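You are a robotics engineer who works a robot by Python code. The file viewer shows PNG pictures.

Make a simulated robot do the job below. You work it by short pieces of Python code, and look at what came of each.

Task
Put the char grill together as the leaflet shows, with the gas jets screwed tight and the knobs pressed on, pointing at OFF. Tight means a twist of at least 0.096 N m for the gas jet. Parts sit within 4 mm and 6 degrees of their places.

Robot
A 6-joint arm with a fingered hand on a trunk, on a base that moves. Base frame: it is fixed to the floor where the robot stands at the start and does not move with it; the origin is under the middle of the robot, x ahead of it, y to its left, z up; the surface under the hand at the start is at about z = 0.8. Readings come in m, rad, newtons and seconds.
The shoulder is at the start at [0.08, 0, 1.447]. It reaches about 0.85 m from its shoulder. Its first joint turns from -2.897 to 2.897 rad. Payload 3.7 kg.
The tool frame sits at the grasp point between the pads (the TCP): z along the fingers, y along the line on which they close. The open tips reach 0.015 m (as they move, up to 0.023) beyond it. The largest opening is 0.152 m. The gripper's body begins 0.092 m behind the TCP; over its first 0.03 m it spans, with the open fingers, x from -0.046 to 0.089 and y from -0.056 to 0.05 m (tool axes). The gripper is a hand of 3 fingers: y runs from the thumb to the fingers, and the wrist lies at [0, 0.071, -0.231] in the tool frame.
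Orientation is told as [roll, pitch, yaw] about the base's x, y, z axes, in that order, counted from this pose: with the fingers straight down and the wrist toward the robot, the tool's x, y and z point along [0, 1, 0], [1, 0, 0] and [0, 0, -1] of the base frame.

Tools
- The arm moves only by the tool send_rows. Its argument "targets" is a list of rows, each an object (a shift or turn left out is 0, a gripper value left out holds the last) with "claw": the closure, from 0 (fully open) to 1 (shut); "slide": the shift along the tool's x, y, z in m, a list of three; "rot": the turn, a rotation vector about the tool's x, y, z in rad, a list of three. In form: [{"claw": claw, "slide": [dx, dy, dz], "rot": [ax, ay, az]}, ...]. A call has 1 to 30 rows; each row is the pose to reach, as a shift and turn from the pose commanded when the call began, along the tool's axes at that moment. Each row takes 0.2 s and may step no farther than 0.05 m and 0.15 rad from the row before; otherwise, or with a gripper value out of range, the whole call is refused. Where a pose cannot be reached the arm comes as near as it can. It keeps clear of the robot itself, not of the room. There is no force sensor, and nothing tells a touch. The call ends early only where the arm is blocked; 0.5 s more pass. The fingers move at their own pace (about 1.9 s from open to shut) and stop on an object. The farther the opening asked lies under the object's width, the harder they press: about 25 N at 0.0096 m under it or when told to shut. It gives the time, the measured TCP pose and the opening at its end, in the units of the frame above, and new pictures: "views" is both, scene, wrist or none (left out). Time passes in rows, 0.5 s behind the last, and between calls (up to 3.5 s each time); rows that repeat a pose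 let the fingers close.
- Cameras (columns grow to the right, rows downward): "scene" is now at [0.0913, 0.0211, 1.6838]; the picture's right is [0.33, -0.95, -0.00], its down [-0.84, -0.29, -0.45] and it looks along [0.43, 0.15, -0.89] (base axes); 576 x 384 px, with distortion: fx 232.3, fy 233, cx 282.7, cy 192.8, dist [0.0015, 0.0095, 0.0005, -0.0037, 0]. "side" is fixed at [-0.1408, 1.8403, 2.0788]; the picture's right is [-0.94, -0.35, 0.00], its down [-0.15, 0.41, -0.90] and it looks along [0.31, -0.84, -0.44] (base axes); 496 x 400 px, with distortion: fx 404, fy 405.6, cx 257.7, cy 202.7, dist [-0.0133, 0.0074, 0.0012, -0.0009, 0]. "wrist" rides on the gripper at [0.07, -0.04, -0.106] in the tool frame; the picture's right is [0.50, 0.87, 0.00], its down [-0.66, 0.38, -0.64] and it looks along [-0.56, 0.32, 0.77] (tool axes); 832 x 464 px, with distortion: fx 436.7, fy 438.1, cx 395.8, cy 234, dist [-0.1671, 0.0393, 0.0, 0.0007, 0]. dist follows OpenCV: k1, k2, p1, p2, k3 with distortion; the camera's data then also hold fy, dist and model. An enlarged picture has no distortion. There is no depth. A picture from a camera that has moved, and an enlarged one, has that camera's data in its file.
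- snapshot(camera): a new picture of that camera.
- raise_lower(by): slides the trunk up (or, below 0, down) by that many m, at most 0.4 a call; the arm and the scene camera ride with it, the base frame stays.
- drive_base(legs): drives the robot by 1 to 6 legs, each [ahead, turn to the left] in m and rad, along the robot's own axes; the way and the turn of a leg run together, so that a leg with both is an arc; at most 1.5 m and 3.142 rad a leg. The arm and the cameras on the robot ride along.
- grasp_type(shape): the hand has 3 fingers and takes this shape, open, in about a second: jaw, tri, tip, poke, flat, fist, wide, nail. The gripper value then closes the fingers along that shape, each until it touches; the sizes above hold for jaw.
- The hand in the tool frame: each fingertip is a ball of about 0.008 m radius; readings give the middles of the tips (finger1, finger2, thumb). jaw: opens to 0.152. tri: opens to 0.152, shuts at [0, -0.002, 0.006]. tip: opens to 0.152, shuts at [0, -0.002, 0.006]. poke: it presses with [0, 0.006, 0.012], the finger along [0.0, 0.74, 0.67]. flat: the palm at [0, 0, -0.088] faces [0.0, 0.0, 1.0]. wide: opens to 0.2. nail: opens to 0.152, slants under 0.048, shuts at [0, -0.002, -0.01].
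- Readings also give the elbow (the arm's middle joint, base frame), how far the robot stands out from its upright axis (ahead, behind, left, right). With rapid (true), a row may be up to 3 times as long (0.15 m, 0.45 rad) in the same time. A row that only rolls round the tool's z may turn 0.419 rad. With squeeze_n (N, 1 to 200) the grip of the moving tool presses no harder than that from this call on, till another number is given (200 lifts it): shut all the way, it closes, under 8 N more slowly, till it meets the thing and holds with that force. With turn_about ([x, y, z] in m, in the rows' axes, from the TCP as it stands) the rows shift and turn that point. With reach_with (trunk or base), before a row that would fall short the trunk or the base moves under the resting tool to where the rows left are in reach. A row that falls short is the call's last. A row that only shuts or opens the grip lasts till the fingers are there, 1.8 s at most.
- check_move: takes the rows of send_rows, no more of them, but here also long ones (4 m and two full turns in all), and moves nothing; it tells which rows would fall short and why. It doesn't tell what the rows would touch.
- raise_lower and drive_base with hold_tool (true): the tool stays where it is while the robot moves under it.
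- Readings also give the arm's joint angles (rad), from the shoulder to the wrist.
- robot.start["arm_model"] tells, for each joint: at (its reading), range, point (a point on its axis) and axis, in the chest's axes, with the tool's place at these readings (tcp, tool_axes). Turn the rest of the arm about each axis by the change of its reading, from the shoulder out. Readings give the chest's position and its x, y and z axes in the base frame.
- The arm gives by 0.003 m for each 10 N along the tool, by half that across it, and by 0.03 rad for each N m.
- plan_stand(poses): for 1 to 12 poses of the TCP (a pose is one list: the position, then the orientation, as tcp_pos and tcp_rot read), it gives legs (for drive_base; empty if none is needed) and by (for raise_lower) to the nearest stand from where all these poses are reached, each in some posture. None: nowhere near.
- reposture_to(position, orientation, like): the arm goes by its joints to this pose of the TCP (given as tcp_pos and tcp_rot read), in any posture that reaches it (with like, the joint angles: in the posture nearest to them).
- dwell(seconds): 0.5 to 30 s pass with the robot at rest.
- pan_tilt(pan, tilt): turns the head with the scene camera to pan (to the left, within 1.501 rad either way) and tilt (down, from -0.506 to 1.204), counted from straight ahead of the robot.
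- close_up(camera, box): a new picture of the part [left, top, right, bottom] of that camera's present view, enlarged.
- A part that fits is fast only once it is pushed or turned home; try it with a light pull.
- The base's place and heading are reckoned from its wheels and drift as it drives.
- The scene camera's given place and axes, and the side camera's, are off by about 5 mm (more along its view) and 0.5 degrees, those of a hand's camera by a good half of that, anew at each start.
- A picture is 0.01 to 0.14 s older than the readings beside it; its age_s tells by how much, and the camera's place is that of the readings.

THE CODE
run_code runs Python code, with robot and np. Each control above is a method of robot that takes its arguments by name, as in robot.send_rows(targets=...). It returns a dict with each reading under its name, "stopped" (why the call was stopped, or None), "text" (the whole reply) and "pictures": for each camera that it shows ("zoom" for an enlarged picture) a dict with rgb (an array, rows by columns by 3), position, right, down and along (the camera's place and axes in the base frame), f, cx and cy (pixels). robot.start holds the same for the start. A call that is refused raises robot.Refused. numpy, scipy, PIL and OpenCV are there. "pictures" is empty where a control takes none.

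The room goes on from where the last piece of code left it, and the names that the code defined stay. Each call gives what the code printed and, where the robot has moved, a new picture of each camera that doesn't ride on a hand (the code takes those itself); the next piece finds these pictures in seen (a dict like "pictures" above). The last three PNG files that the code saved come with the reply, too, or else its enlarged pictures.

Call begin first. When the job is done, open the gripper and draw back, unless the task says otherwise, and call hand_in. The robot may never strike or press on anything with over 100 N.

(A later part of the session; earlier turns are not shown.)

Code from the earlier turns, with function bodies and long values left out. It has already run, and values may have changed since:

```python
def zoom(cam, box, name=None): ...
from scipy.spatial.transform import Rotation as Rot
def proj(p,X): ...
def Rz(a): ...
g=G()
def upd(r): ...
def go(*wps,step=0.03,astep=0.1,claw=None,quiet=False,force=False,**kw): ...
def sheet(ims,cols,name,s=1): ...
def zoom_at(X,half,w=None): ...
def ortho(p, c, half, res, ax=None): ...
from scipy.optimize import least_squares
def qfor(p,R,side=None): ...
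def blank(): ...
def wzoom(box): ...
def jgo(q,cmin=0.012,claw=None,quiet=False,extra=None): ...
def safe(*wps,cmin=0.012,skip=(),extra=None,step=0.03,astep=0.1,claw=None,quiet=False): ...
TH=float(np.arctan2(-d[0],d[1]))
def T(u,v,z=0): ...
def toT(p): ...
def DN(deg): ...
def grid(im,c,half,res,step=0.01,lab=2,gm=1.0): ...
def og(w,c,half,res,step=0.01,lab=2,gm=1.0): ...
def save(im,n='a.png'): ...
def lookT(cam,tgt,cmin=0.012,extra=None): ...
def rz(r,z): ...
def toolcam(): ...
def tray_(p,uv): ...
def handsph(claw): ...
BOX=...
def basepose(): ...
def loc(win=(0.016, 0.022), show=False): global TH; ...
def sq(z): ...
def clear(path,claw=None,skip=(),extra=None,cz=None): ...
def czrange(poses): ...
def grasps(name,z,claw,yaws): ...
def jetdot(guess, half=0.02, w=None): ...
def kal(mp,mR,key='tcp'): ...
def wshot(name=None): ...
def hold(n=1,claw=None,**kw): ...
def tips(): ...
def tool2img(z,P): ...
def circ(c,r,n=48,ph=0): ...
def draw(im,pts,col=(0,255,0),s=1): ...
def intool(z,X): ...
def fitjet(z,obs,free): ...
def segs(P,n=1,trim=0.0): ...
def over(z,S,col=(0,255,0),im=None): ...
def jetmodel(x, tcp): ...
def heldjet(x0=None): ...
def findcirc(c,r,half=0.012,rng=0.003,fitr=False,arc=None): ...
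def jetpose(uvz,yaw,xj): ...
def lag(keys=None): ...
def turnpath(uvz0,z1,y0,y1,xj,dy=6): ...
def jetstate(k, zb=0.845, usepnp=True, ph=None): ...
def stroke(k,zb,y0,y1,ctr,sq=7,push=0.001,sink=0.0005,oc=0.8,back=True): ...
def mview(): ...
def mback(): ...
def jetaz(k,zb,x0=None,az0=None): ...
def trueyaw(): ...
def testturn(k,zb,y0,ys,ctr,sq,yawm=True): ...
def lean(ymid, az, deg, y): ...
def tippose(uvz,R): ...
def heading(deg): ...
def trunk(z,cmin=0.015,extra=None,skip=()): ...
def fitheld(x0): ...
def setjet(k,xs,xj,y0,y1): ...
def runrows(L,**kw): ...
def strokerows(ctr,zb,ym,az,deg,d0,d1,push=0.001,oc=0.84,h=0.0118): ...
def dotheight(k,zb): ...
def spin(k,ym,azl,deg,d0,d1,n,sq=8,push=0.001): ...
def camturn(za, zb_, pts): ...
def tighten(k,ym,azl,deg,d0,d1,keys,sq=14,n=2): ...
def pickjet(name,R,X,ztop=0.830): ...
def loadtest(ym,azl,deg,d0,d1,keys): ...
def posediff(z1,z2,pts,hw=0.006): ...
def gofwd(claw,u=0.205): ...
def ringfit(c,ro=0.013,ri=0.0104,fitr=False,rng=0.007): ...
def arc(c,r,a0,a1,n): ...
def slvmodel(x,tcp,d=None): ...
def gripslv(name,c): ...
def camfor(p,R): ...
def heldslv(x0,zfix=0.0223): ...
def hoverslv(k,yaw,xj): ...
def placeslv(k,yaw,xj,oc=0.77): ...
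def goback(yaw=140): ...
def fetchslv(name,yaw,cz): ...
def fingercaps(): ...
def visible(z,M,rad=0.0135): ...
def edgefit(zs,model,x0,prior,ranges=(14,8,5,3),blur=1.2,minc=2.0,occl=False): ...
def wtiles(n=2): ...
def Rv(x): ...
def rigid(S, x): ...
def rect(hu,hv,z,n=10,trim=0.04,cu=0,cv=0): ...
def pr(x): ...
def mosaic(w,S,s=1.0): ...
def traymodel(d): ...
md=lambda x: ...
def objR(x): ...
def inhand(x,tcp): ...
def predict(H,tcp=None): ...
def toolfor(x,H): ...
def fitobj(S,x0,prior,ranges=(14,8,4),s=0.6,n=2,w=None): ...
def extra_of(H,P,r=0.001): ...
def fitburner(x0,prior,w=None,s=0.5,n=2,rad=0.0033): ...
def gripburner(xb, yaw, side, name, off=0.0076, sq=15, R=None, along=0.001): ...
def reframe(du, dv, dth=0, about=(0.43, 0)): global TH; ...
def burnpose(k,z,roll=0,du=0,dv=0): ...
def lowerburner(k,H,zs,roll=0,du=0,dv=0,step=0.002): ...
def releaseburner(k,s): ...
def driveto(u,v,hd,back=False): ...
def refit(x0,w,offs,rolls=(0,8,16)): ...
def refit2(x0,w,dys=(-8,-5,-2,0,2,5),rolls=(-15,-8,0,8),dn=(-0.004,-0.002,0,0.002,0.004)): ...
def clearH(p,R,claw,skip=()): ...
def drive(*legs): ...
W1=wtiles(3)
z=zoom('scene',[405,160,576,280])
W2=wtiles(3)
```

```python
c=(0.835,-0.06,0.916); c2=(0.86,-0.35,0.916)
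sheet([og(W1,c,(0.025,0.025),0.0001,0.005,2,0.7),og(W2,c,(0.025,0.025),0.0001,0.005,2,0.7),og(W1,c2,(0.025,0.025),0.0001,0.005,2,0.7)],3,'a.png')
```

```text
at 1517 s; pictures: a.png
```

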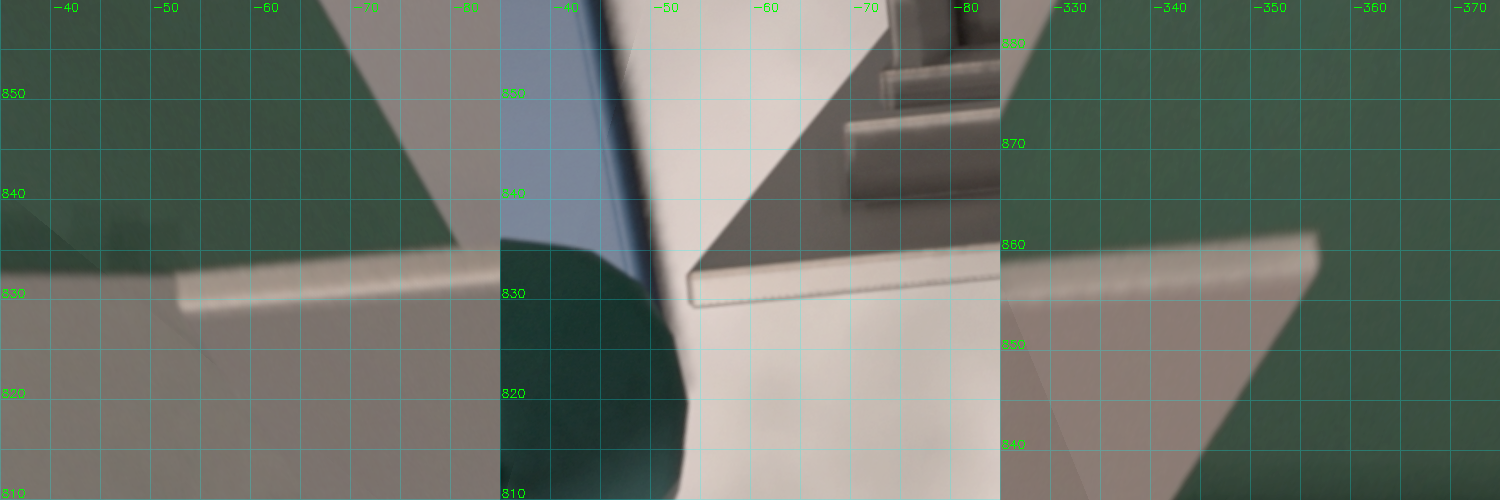

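```python
def plane(w,c,A,half,res,step=0.01,lab=2,gm=0.7,c0=(0,0)):
    # picture on the plane through c (base frame) with axes A[:,0] (up in picture), A[:,1] (left)
    im,P=ortho(w,c,half,res,A)
    for t in w.get('tiles',[]):
        t2=dict(t); t2['rgb']=np.dstack([t['rgb'],np.full(t['rgb'].shape[:2],255,'u1')]); i2,_=ortho(t2,c,half,res,A)
        m=i2[...,3]==255; im[m]=i2[...,:3][m]
    return grid(im,c0,half,res,step,lab,gm)
def face(w,x,xoff,cz,cy,half,res,step=0.01,lab=2,gm=0.7):
    R=objR(x); c=T(*x[:3])+R@[xoff,cy,cz]; return plane(w,c,np.c_[R[:,2],R[:,1],R[:,0]],half,res,step,lab,gm,(cz,cy))
xp=np.array([0.8453,-0.2026,0.916,0,0,np.radians(5.5)])
save(face(W1,xp,-0.0017,-0.055,0,(0.07,0.165),0.0002),'a.png')
save(face(W2,xp,0.0017,-0.045,0.07,(0.055,0.095),0.00012,0.005),'b.png')
```

```text
at 1517 s; pictures: a.png, b.png
```

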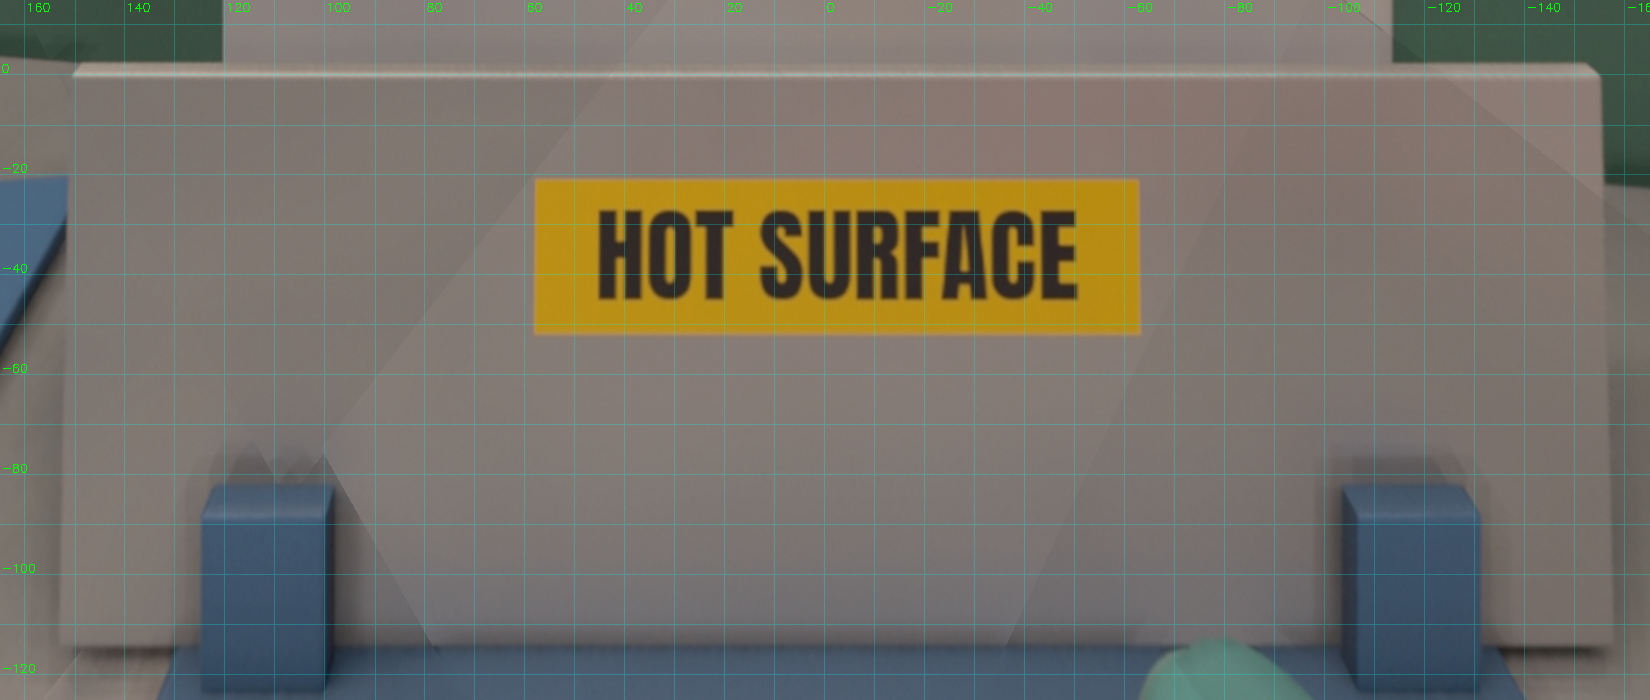

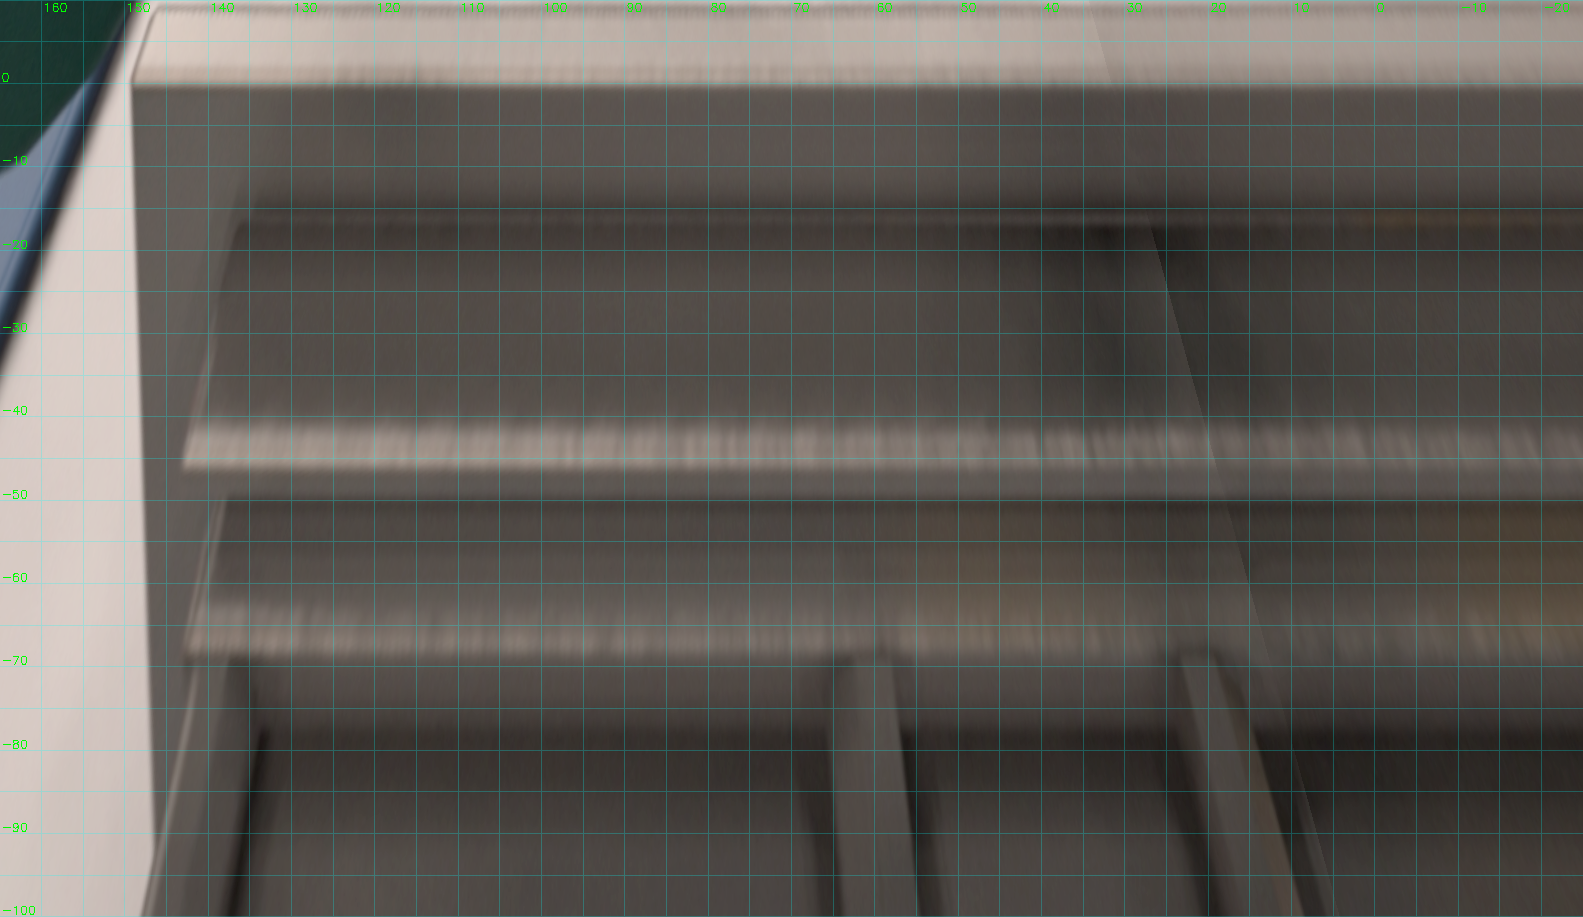

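```python
def L3(a,b,n=8,trim=0.04): return segs(np.array([a,b],float),n,trim)
def panelfront(hl=0.151,hh=0.112,t=0.0017):
    S=L3([t,hl,0],[t,-hl,0],24)+L3([-t,hl,0],[-t,-hl,0],24)+L3([-t,hl,0],[-t,hl,-hh],10)+L3([-t,-hl,0],[-t,-hl,-hh],10)
    S+=L3([-t,hl,-hh],[-t,0.132,-hh],3)+L3([-t,-hl,-hh],[-t,-0.135,-hh],3)
    return S
def panelback(hl=0.151,hh=0.112,t=0.0017):
    return L3([t,hl,0],[t,-hl,0],24)+L3([-t,hl,0],[-t,-hl,0],24)+L3([t,hl,0],[t,hl,-0.085],10)+L3([t,-hl,0],[t,-hl,-0.085],10)
x0=np.r_[0.8455,-0.205,0.916,0,np.radians(2),np.radians(5.4),0.152,0.112]
xa,q=edgefit(W1['tiles'],lambda x:rigid(panelfront(x[6],x[7]),x[:6]),x0,[0.001,0.003,0.0005,0.01,0.03,0.02,0.002,0.003],ranges=(10,5,3),occl=True); print(pr(xa[:6]),xa[6:],q,(g.cov*1000).round(1))
xb_,q=edgefit(W2['tiles'],lambda x:rigid(panelback(xa[6],xa[7]),x),xa[:6],[0.002,0.003,0.0005,0.003,0.03,0.02],ranges=(10,5,3),occl=True); print(pr(xb_),q,(g.cov*1000).round(1))
mosaic(W1,rigid(panelfront(xa[6],xa[7]),xa[:6]),0.6)
```

```text
[ 844.9 -204.6  915.8] mm, [-0.01  1.7   5.51] deg [0.1528 0.1093] (0.3, 76) [0.7 0.3 0.5 2.  4.  2.2 0.5 0.7]
[ 845.6 -205.9  915.9] mm, [0.03 1.88 5.56] deg (0.49, 51) [0.2 0.3 0.5 3.2 4.9 1.3]
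at 1517 s; pictures: a.png
```

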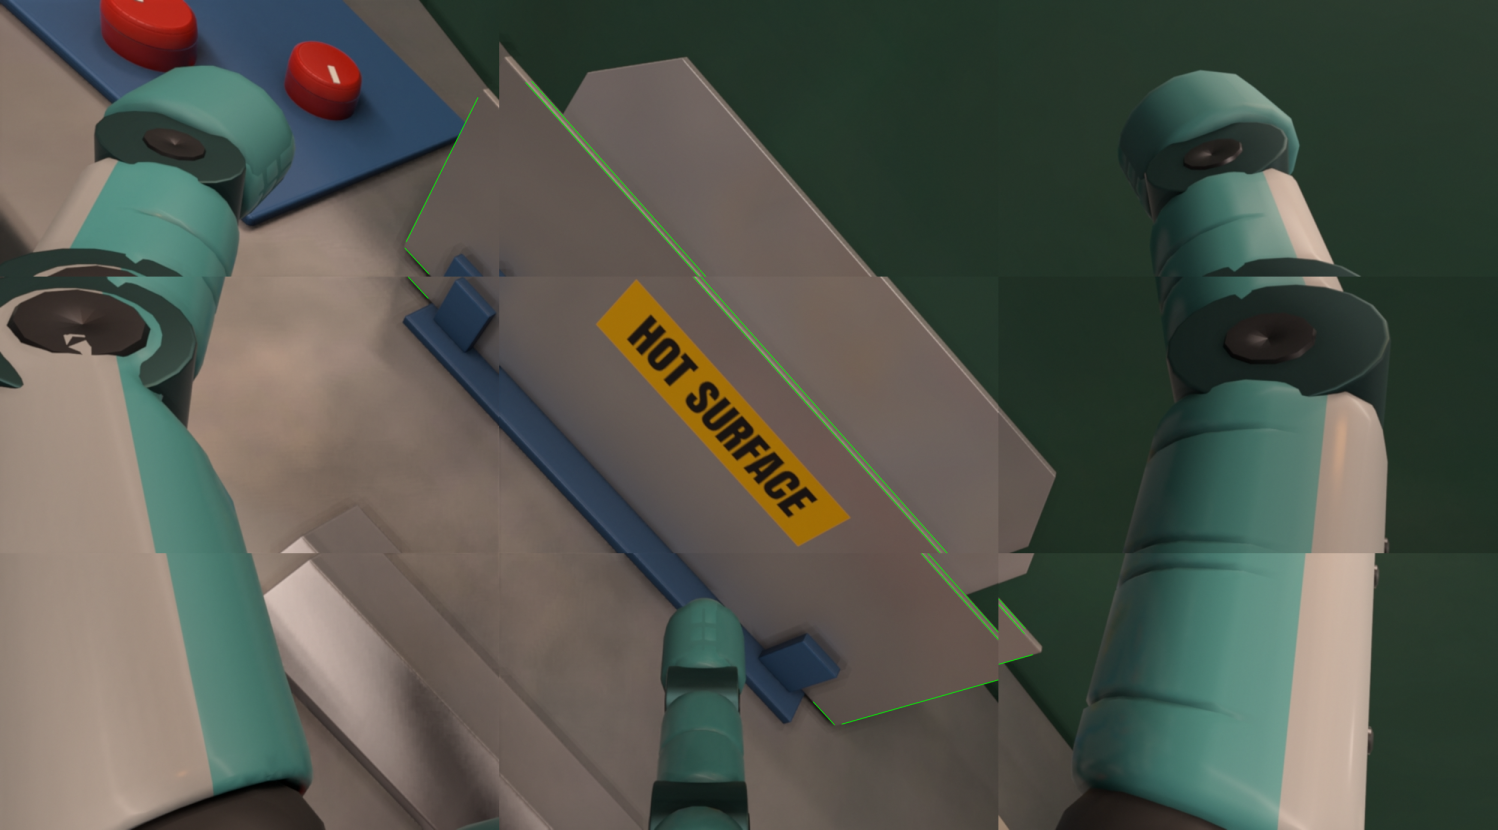

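```python
xp=np.array([0.8453,-0.2052,0.916,0,np.radians(1.8),np.radians(5.53)]); PHL,PHH=0.152,0.109
for k in ('fpanel','fpanelL'): BOX.pop(k,None)
BOX['guard']=([0.90,-0.37,0.8],[0.96,-0.06,0.94])
Rg=DN(-114.5); pg=T(*xp[:3])+Rz(TH+xp[5])@[0.0045,0,-0.0015]
print(clear([(pg,Rg)],0.75), czrange([(pg,Rg),(pg+[0,0,0.06],Rg)])[-3:])
safe((pg+[0,0,0.06],Rg),claw=0.72); safe((pg+[0,0,0.025],Rg),step=0.012)
w=wtiles(2)
S=L3([0.0017,PHL,0],[0.0017,-PHL,0],40)+L3([-0.0017,PHL,0],[-0.0017,-PHL,0],40)
x,w=fitobj(S,xp,[0.002,0.0001,0.0005,0.003,0.001,0.02],ranges=(10,5,3),s=0.8,w=w)
```

```text
(0.0122, 'guard', (0, 8)) [(1.32, 0.3), (1.33, 0.24), (1.34, 0.16)]
at T [ 0.8477 -0.2053  0.9747] yaw -114.2 d [-2.1 -0.5  0.2] da [-5.  2.  5.] w 0.0425 cz 1.3408
at T [ 0.8495 -0.2052  0.9384] yaw -114.3 d [-0.3 -0.5 -1.1] da [-4.  4.  4.] w 0.0428 cz 1.3408
fit [ 847.1 -205.2  915.9] mm, [-0.01  1.8   5.45] deg (0.45, 15) sd [0.3 0.1 0.5 3.  1.  2. ]
at 1520 s; pictures: scene, side, a.png
```

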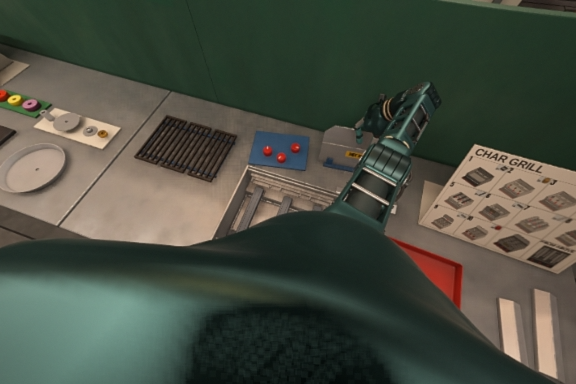

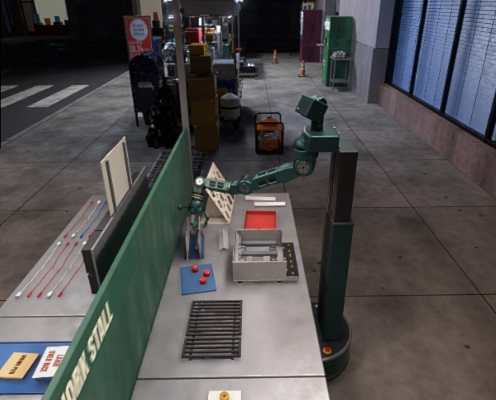

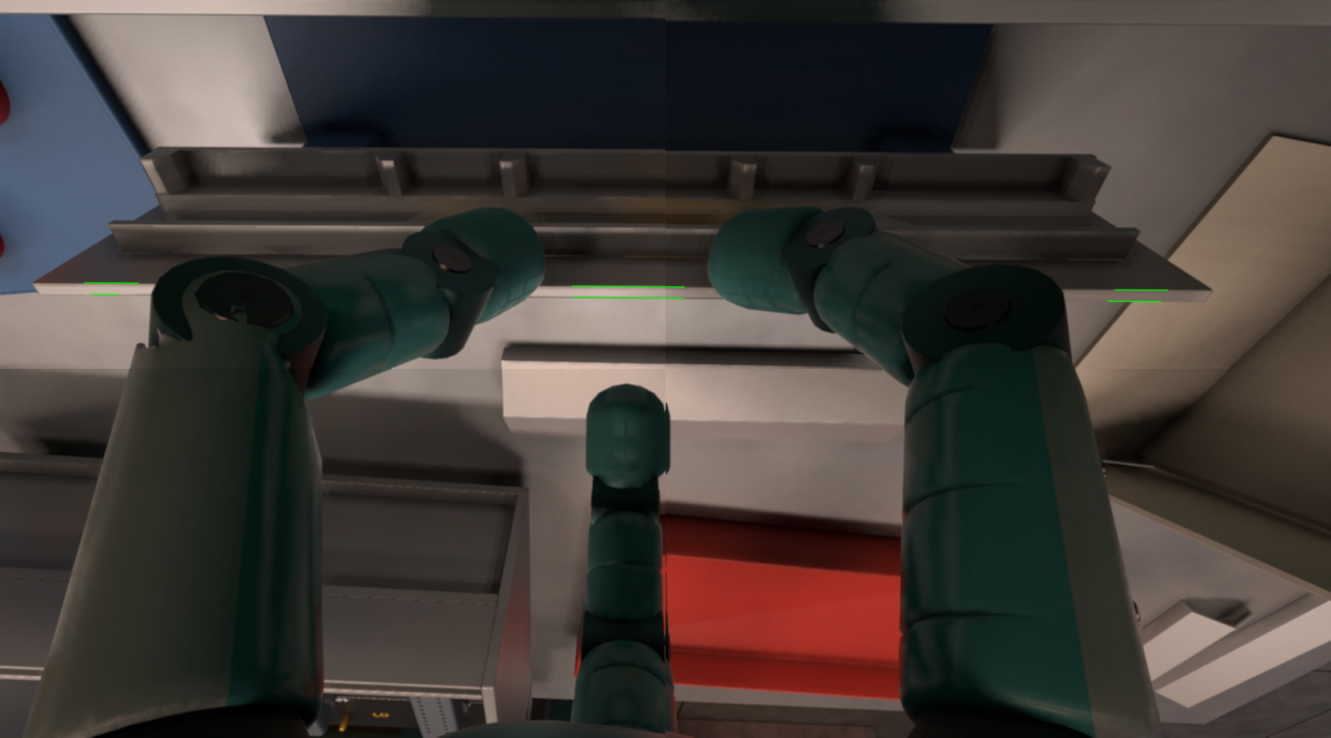

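```python
W3=wtiles(4); print(toT(W3['position']))
xp=np.array([0.8462,-0.2052,0.915,0,np.radians(1.8),np.radians(5.5)])
def top(w,x,zoff,cx,cy,half,res,step=0.005,lab=2,gm=0.6):
    R=objR(x); c=T(*x[:3])+R@[cx,cy,zoff]; return plane(w,c,R,half,res,step,lab,gm,(cx,cy))
sheet([top(W3,xp,0,0.0,s*0.145,(0.012,0.02),0.00005) for s in (1,-1)],2,'a.png')
sheet([top(W3,xp,-0.038,0.008,0.08,(0.022,0.08),0.0001),top(W3,xp,-0.038,0.008,-0.08,(0.022,0.08),0.0001),top(W2,xp,-0.038,0.008,0.08,(0.022,0.08),0.0001)],1,'b.png')
```

```text
[ 0.9277 -0.1999  1.0444]
at 1520 s; pictures: a.png, b.png
```

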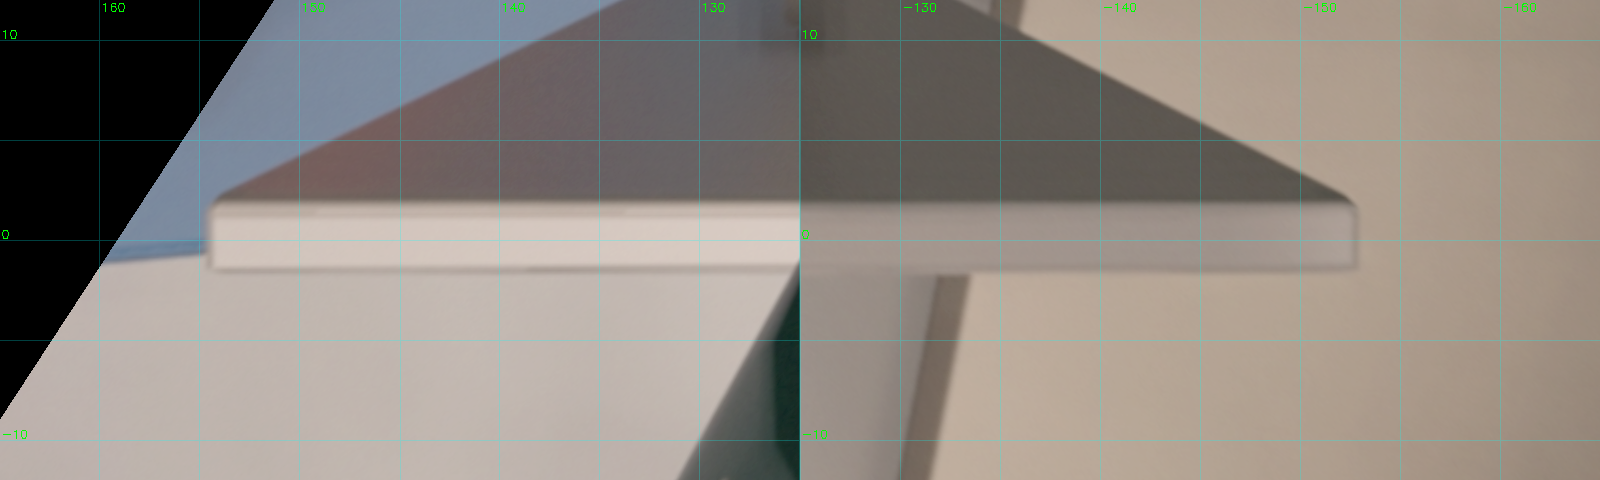

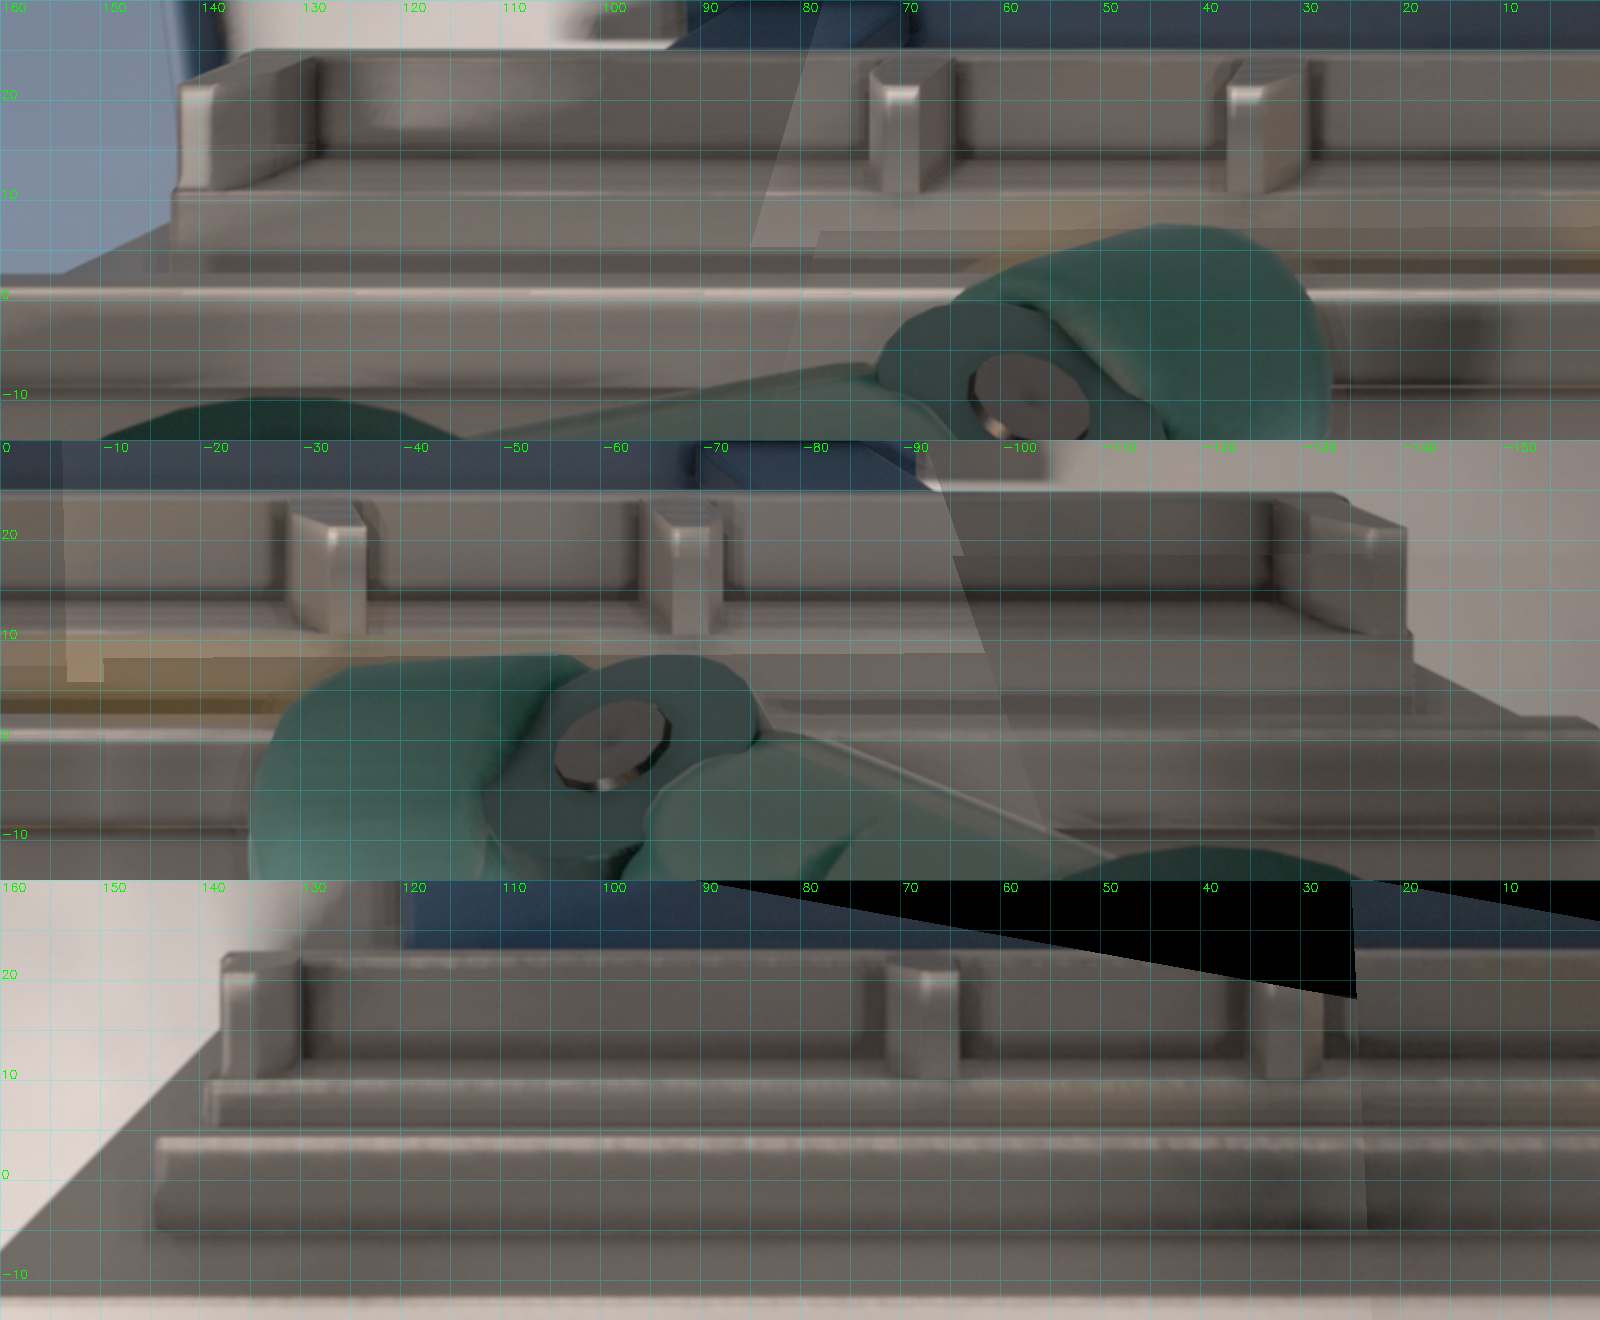

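```python
xp=np.array([0.8466,-0.2045,0.916,0,np.radians(1.8),np.radians(5.5)])
pg=T(*xp[:3])+Rz(TH+xp[5])@[0.004,0,-0.0015]
safe((pg,Rg),step=0.005,cmin=0.005)
hold(4,1.0,squeeze_n=20); print(tips())
W4=wtiles(3); print(toT(W4['position']))
sheet([W4['tiles'][i*3+j]['rgb'] for j in range(3) for i in range(3)],3,'a.png',0.6)
```

```text
at T [ 0.8511 -0.2044  0.9141] yaw -114.2 d [ 0.5 -0.3 -0.4] da [-5.  2.  5.] w 0.0428 cz 1.3408
tips [[7.1, 3.2, 6.7], [-16.8, 9.8, 7.5], [-0.2, -5.4, 5.8]] circle c [-5.   6.1] r 12.4 w 1.2
[ 0.9288 -0.1988  1.0194]
at 1523 s; pictures: scene, side, a.png
```

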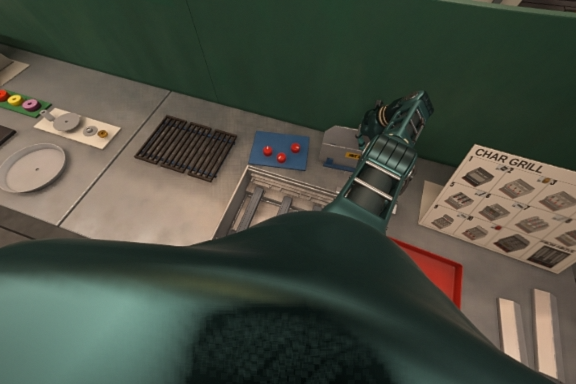

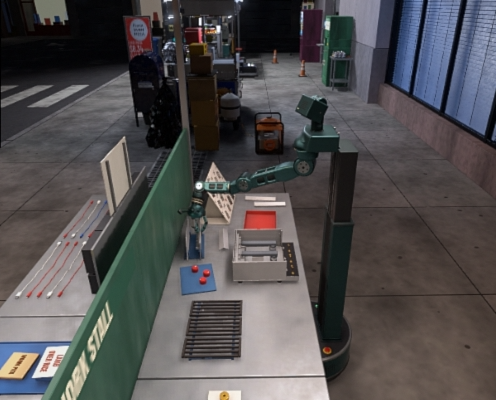

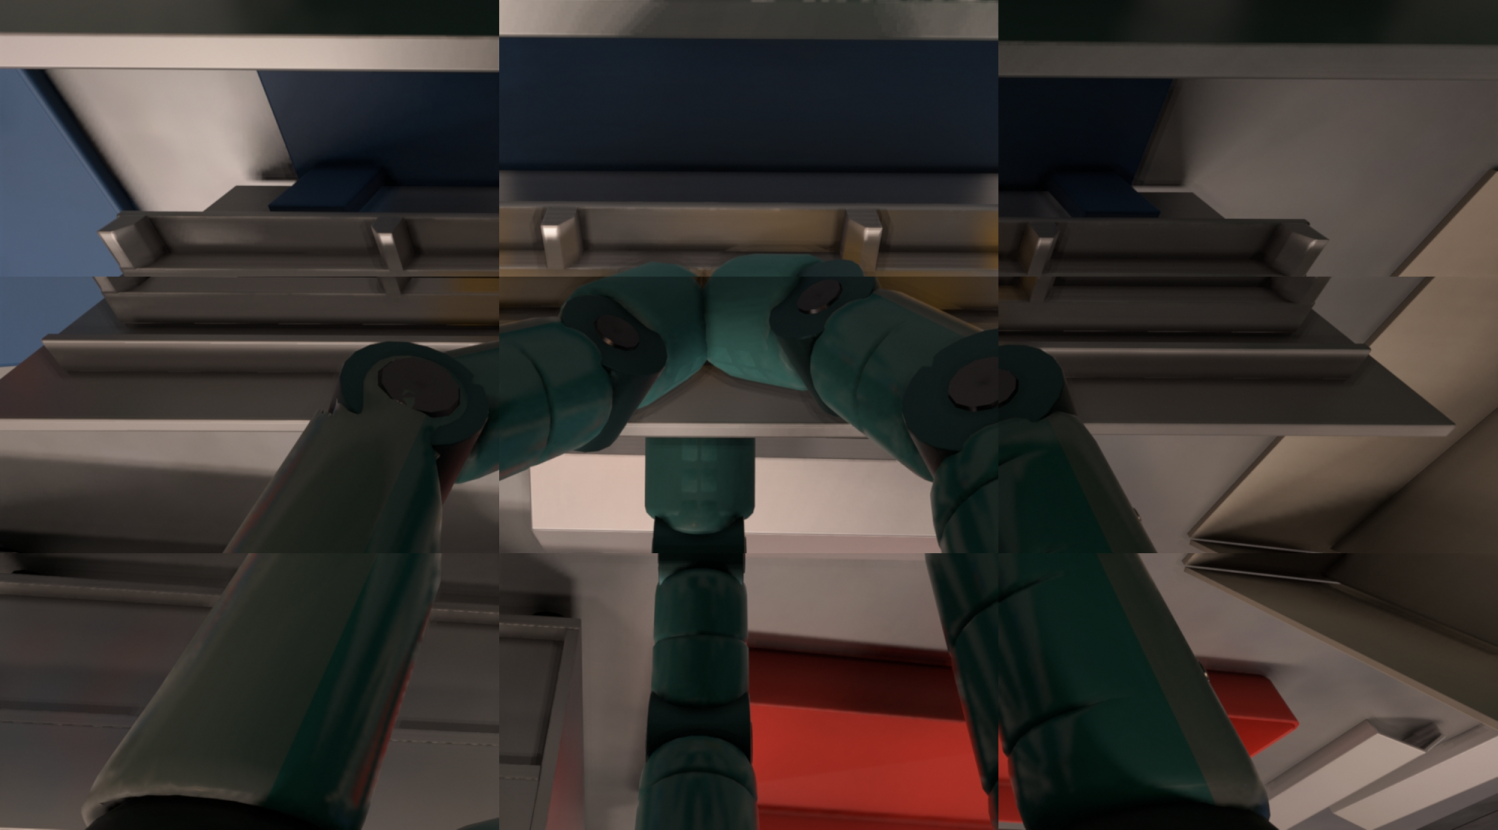

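```python
def panelmodel(hl=PHL,hh=PHH,t=0.0017):
    S=L3([t,hl,0],[t,-hl,0],40)+L3([-t,hl,0],[-t,-hl,0],40)
    for s in (1,-1):
        S+=L3([t,s*hl,-0.001],[t,s*hl,-0.022],6)+L3([t,s*hl,-0.028],[t,s*hl,-0.037],2)+L3([t,s*hl,-0.09],[t,s*hl,-hh],5)
    S+=L3([t,hl,-hh],[t,-hl,-hh],30)
    return S
g.claw=0.9
go((g.p+[0,0,0.012],None),step=0.003,quiet=True); print(tips())
go((g.p+[0,0,0.033],None),step=0.005,quiet=True); print(tips())
x0=np.r_[xp[:3]+[-0.004,0,0.045],0,0,xp[5]]
x,w=fitobj(panelmodel(),x0,[0.004,0.003,0.002,0.02,0.06,0.03],ranges=(30,20,10,5,3),s=0.6,n=3)
```

```text
tips [[6.9, 4.1, 5.7], [-17.2, 9.8, 6.1], [-0.2, -4.6, 5.9]] circle c [-5.2  6.7] r 12.4 w 1.2
tips [[6.1, 4.5, 5.4], [-11.4, 6.3, 4.4], [0.1, -4.4, 6.6]] circle c [-2.8  4. ] r 8.9 w 0.3
fit [ 847.7 -148.3  973. ] mm, [-11.03   6.02  12.52] deg (0.43, 59) sd [0.2 0.6 0.3 2.1 2.  0.7]
at 1527 s; pictures: scene, side, a.png
```

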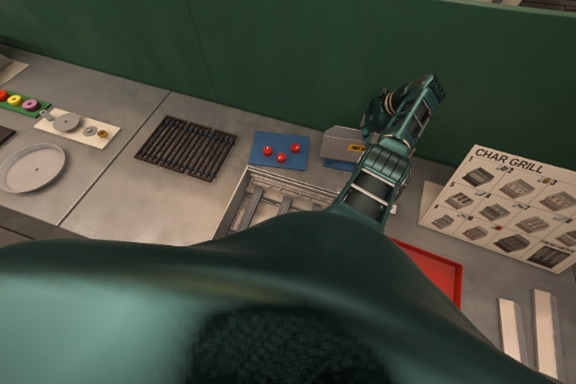

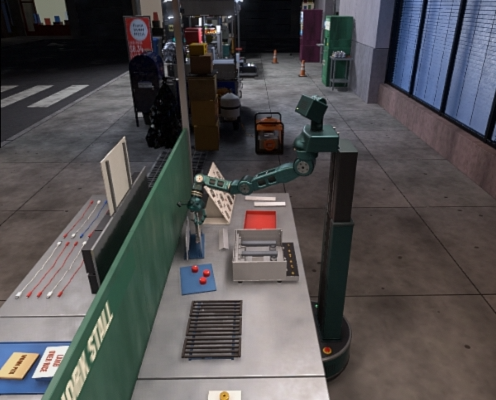

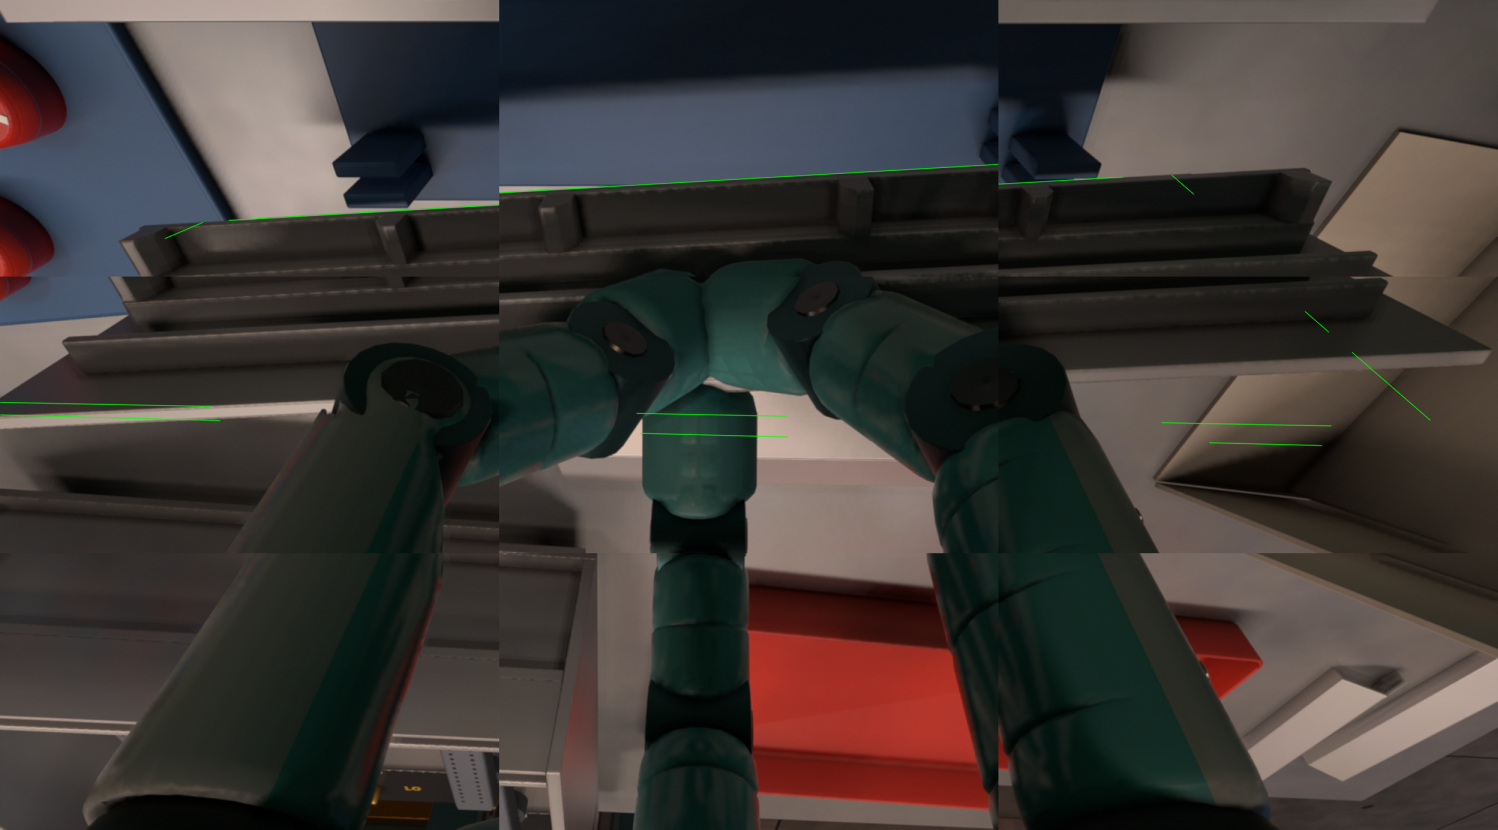

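```python
z1=wzoom([300,110,480,260]); z2=zoom('side',[165,190,235,270]); z3=zoom('scene',[310,90,430,190])
sheet([z1['rgb'],z2['rgb'],z3['rgb']],2,'a.png',0.9); print(tips())
```

```text
tips [[6.1, 4.5, 5.4], [-11.4, 6.3, 4.4], [0.1, -4.4, 6.6]] circle c [-2.8  4. ] r 8.9 w 0.3
at 1527 s; pictures: a.png
```

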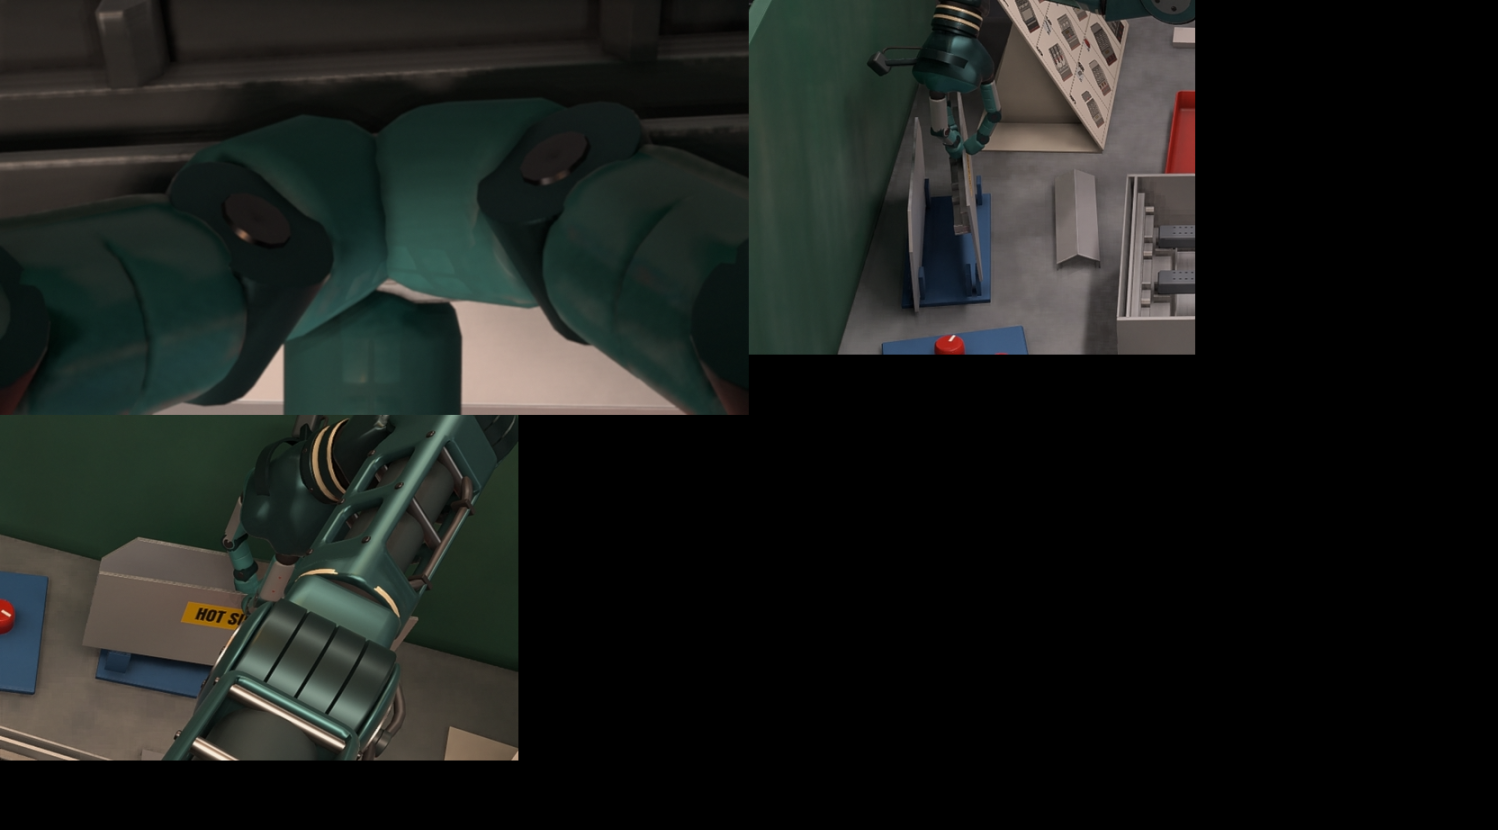

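```python
def panelmodel(hl=PHL,hh=PHH,t=0.0017):
    S=L3([t,hl,0],[t,-hl,0],30)+L3([-t,hl,0],[-t,-hl,0],30)
    for s in (1,-1):
        S+=L3([t,s*hl,-0.001],[t,s*hl,-0.018],6)
        S+=L3([0.0218,s*0.1383,-0.036],[0.0112,s*0.1383,-0.036],3)+L3([0.0104,s*0.139,-0.0167],[0.004,s*0.139,-0.0167],2)
    S+=L3([0.0218,0.136,-0.047],[0.0218,-0.136,-0.047],30)
    for s in (1,-1): S+=L3([0.0104,s*0.139,-0.0167],[0.0104,s*0.07,-0.0167],8)
    return S
def mosray(w,xy,s):
    n=int(np.sqrt(len(w['tiles']))); Ht,Wt=w['tiles'][0]['rgb'].shape[:2]; X,Y=xy[0]/s,xy[1]/s; i,j=int(X//Wt),int(Y//Ht); z=w['tiles'][i*n+j]
    return z,np.array([X-i*Wt,Y-j*Ht])
def posefrom(w,pts,s,x0,prior):
    D=[(mosray(w,xy,s),np.array(P)) for xy,P in pts]
    f=lambda x:np.r_[np.concatenate([(proj(z,T(*x[:3])+objR(x)@P)[0]-uv)/5 for (z,uv),P in D]),(x-x0)/prior]
    r=least_squares(f,x0,x_scale=prior); print('pts',pr(r.x),'res px',np.abs(r.fun[:-6]).max()*5); return r.x
pts=[((1489,350),(0.0017,-PHL,0)),((1329,175),(0.0218,-0.1383,-0.036)),((121,240),(0.0218,0.1383,-0.036)),((1385,281),(0.0104,-0.139,-0.0167)),((64,342),(0.0104,0.139,-0.0167)),((553,204),(0.0218,0.0343,-0.036)),((860,187),(0.0218,-0.0343,-0.036))]
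x=posefrom(w,pts,0.6,x0,np.array([0.01,0.01,0.01,0.2,0.3,0.2]))
x,w=fitobj(panelmodel(),x,[0.002,0.002,0.002,0.02,0.04,0.02],ranges=(10,5,3),s=0.6,w=w)
H=inhand(x,w['tcp']); print(H[0]*1000, toT(g.p))
```

```text
pts [ 847.8 -205.9  957.1] mm, [0.63 4.18 8.98] deg res px 9.753528365340458
fit [ 848.2 -205.8  957.9] mm, [0.47 4.76 8.95] deg (0.47, 101) sd [0.1 0.3 0.1 1.7 1.3 0.9]
[-2.0714  3.0194  1.2734] [ 0.8513 -0.2039  0.9592]
at 1527 s; pictures: a.png
```

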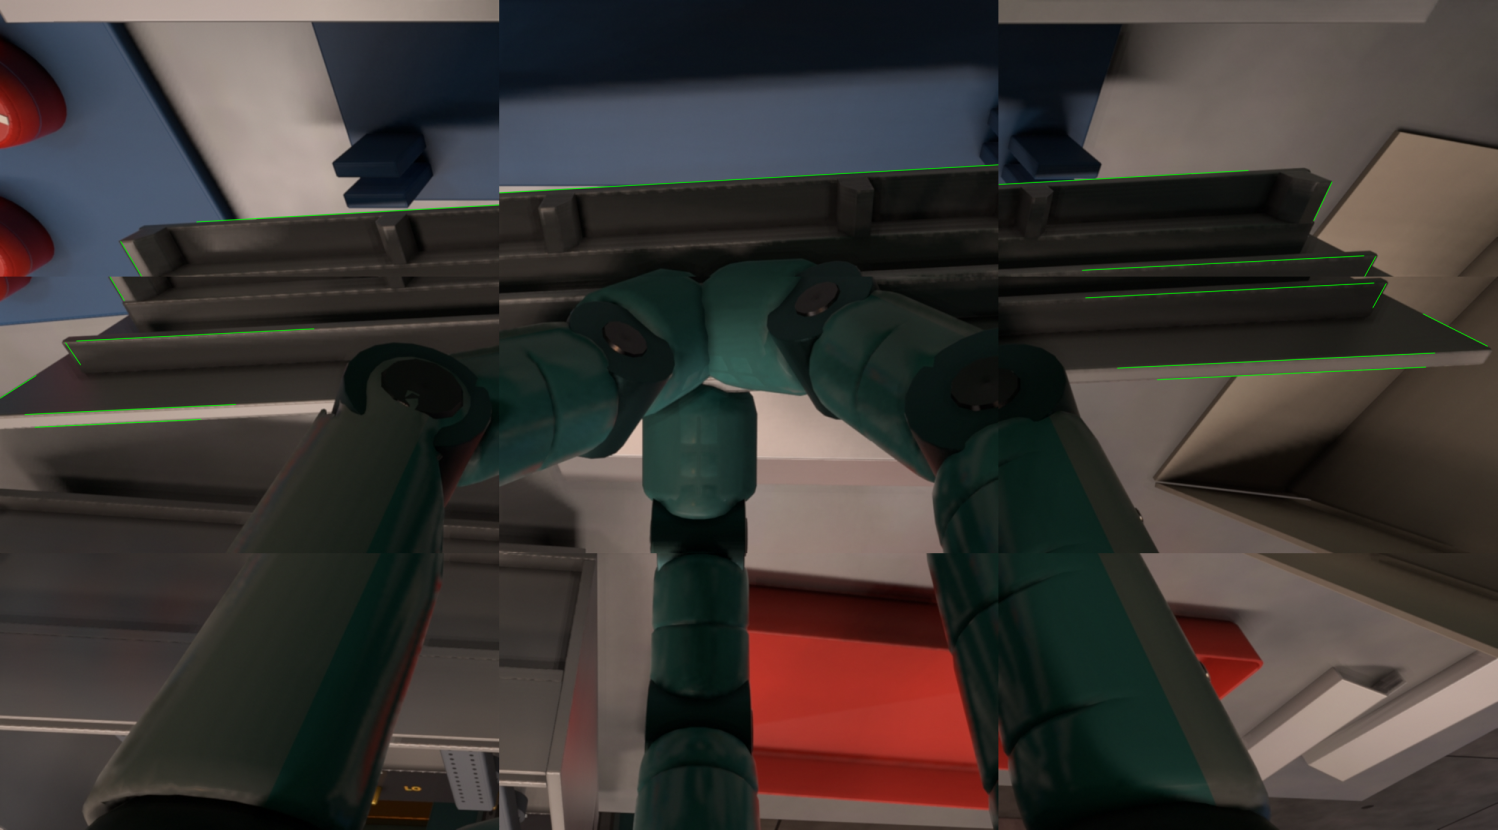

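```python
def fitpanel(H,s=0,n=3,ranges=(10,5,3)):
    w=wtiles(n)
    x,w=fitobj(panelmodel(),predict(H,w['tcp']),[0.002,0.002,0.002,0.02,0.04,0.02],ranges=ranges,s=s,w=w)
    H2=inhand(x,w['tcp']); print('   in hand',(H2[0]*1000).round(2),'change',((H2[0]-H[0])*1000).round(2),np.degrees(Rot.from_matrix(H[1].T@H2[1]).as_rotvec()).round(2))
    return H2,x,w
upd(robot.dwell(seconds=2)); H,x,w=fitpanel(H); print(tips())
if H[0][2]<0.0017:
    upd(robot.dwell(seconds=4)); H,x,w=fitpanel(H); print(tips())
blank()
```

```text
fit [ 847.5 -207.5  956.4] mm, [1.04 4.9  8.5 ] deg (0.39, 94) sd [0.1 0.3 0.1 1.6 1.3 0.9]
   in hand [-2.03  4.93  2.74] change [0.05 1.91 1.47] [ 0.61  0.13 -0.45]
tips [[6.1, 4.5, 5.4], [-11.4, 6.3, 4.4], [0.1, -4.4, 6.6]] circle c [-2.8  4. ] r 8.9 w 0.3
at 1529 s; pictures: scene, side, a.png
```

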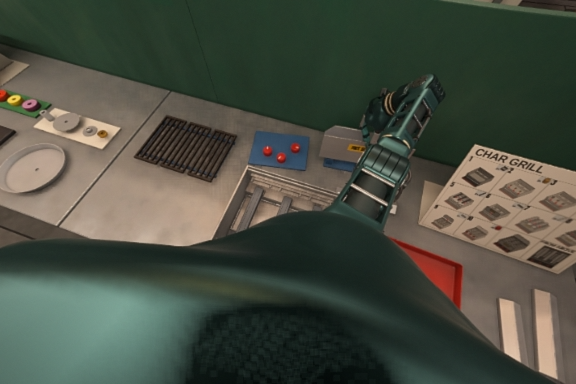

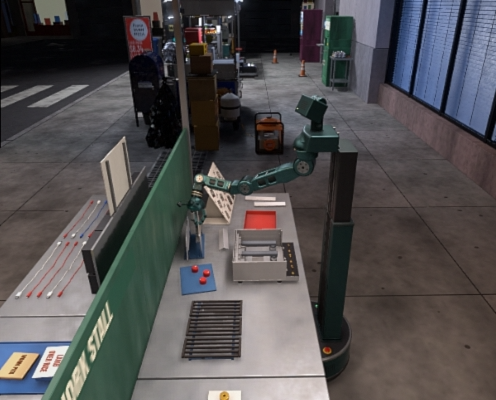

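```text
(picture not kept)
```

```python
mosaic(w,rigid(panelmodel(),x),0.6)
```

```text
at 1529 s; pictures: a.png
```

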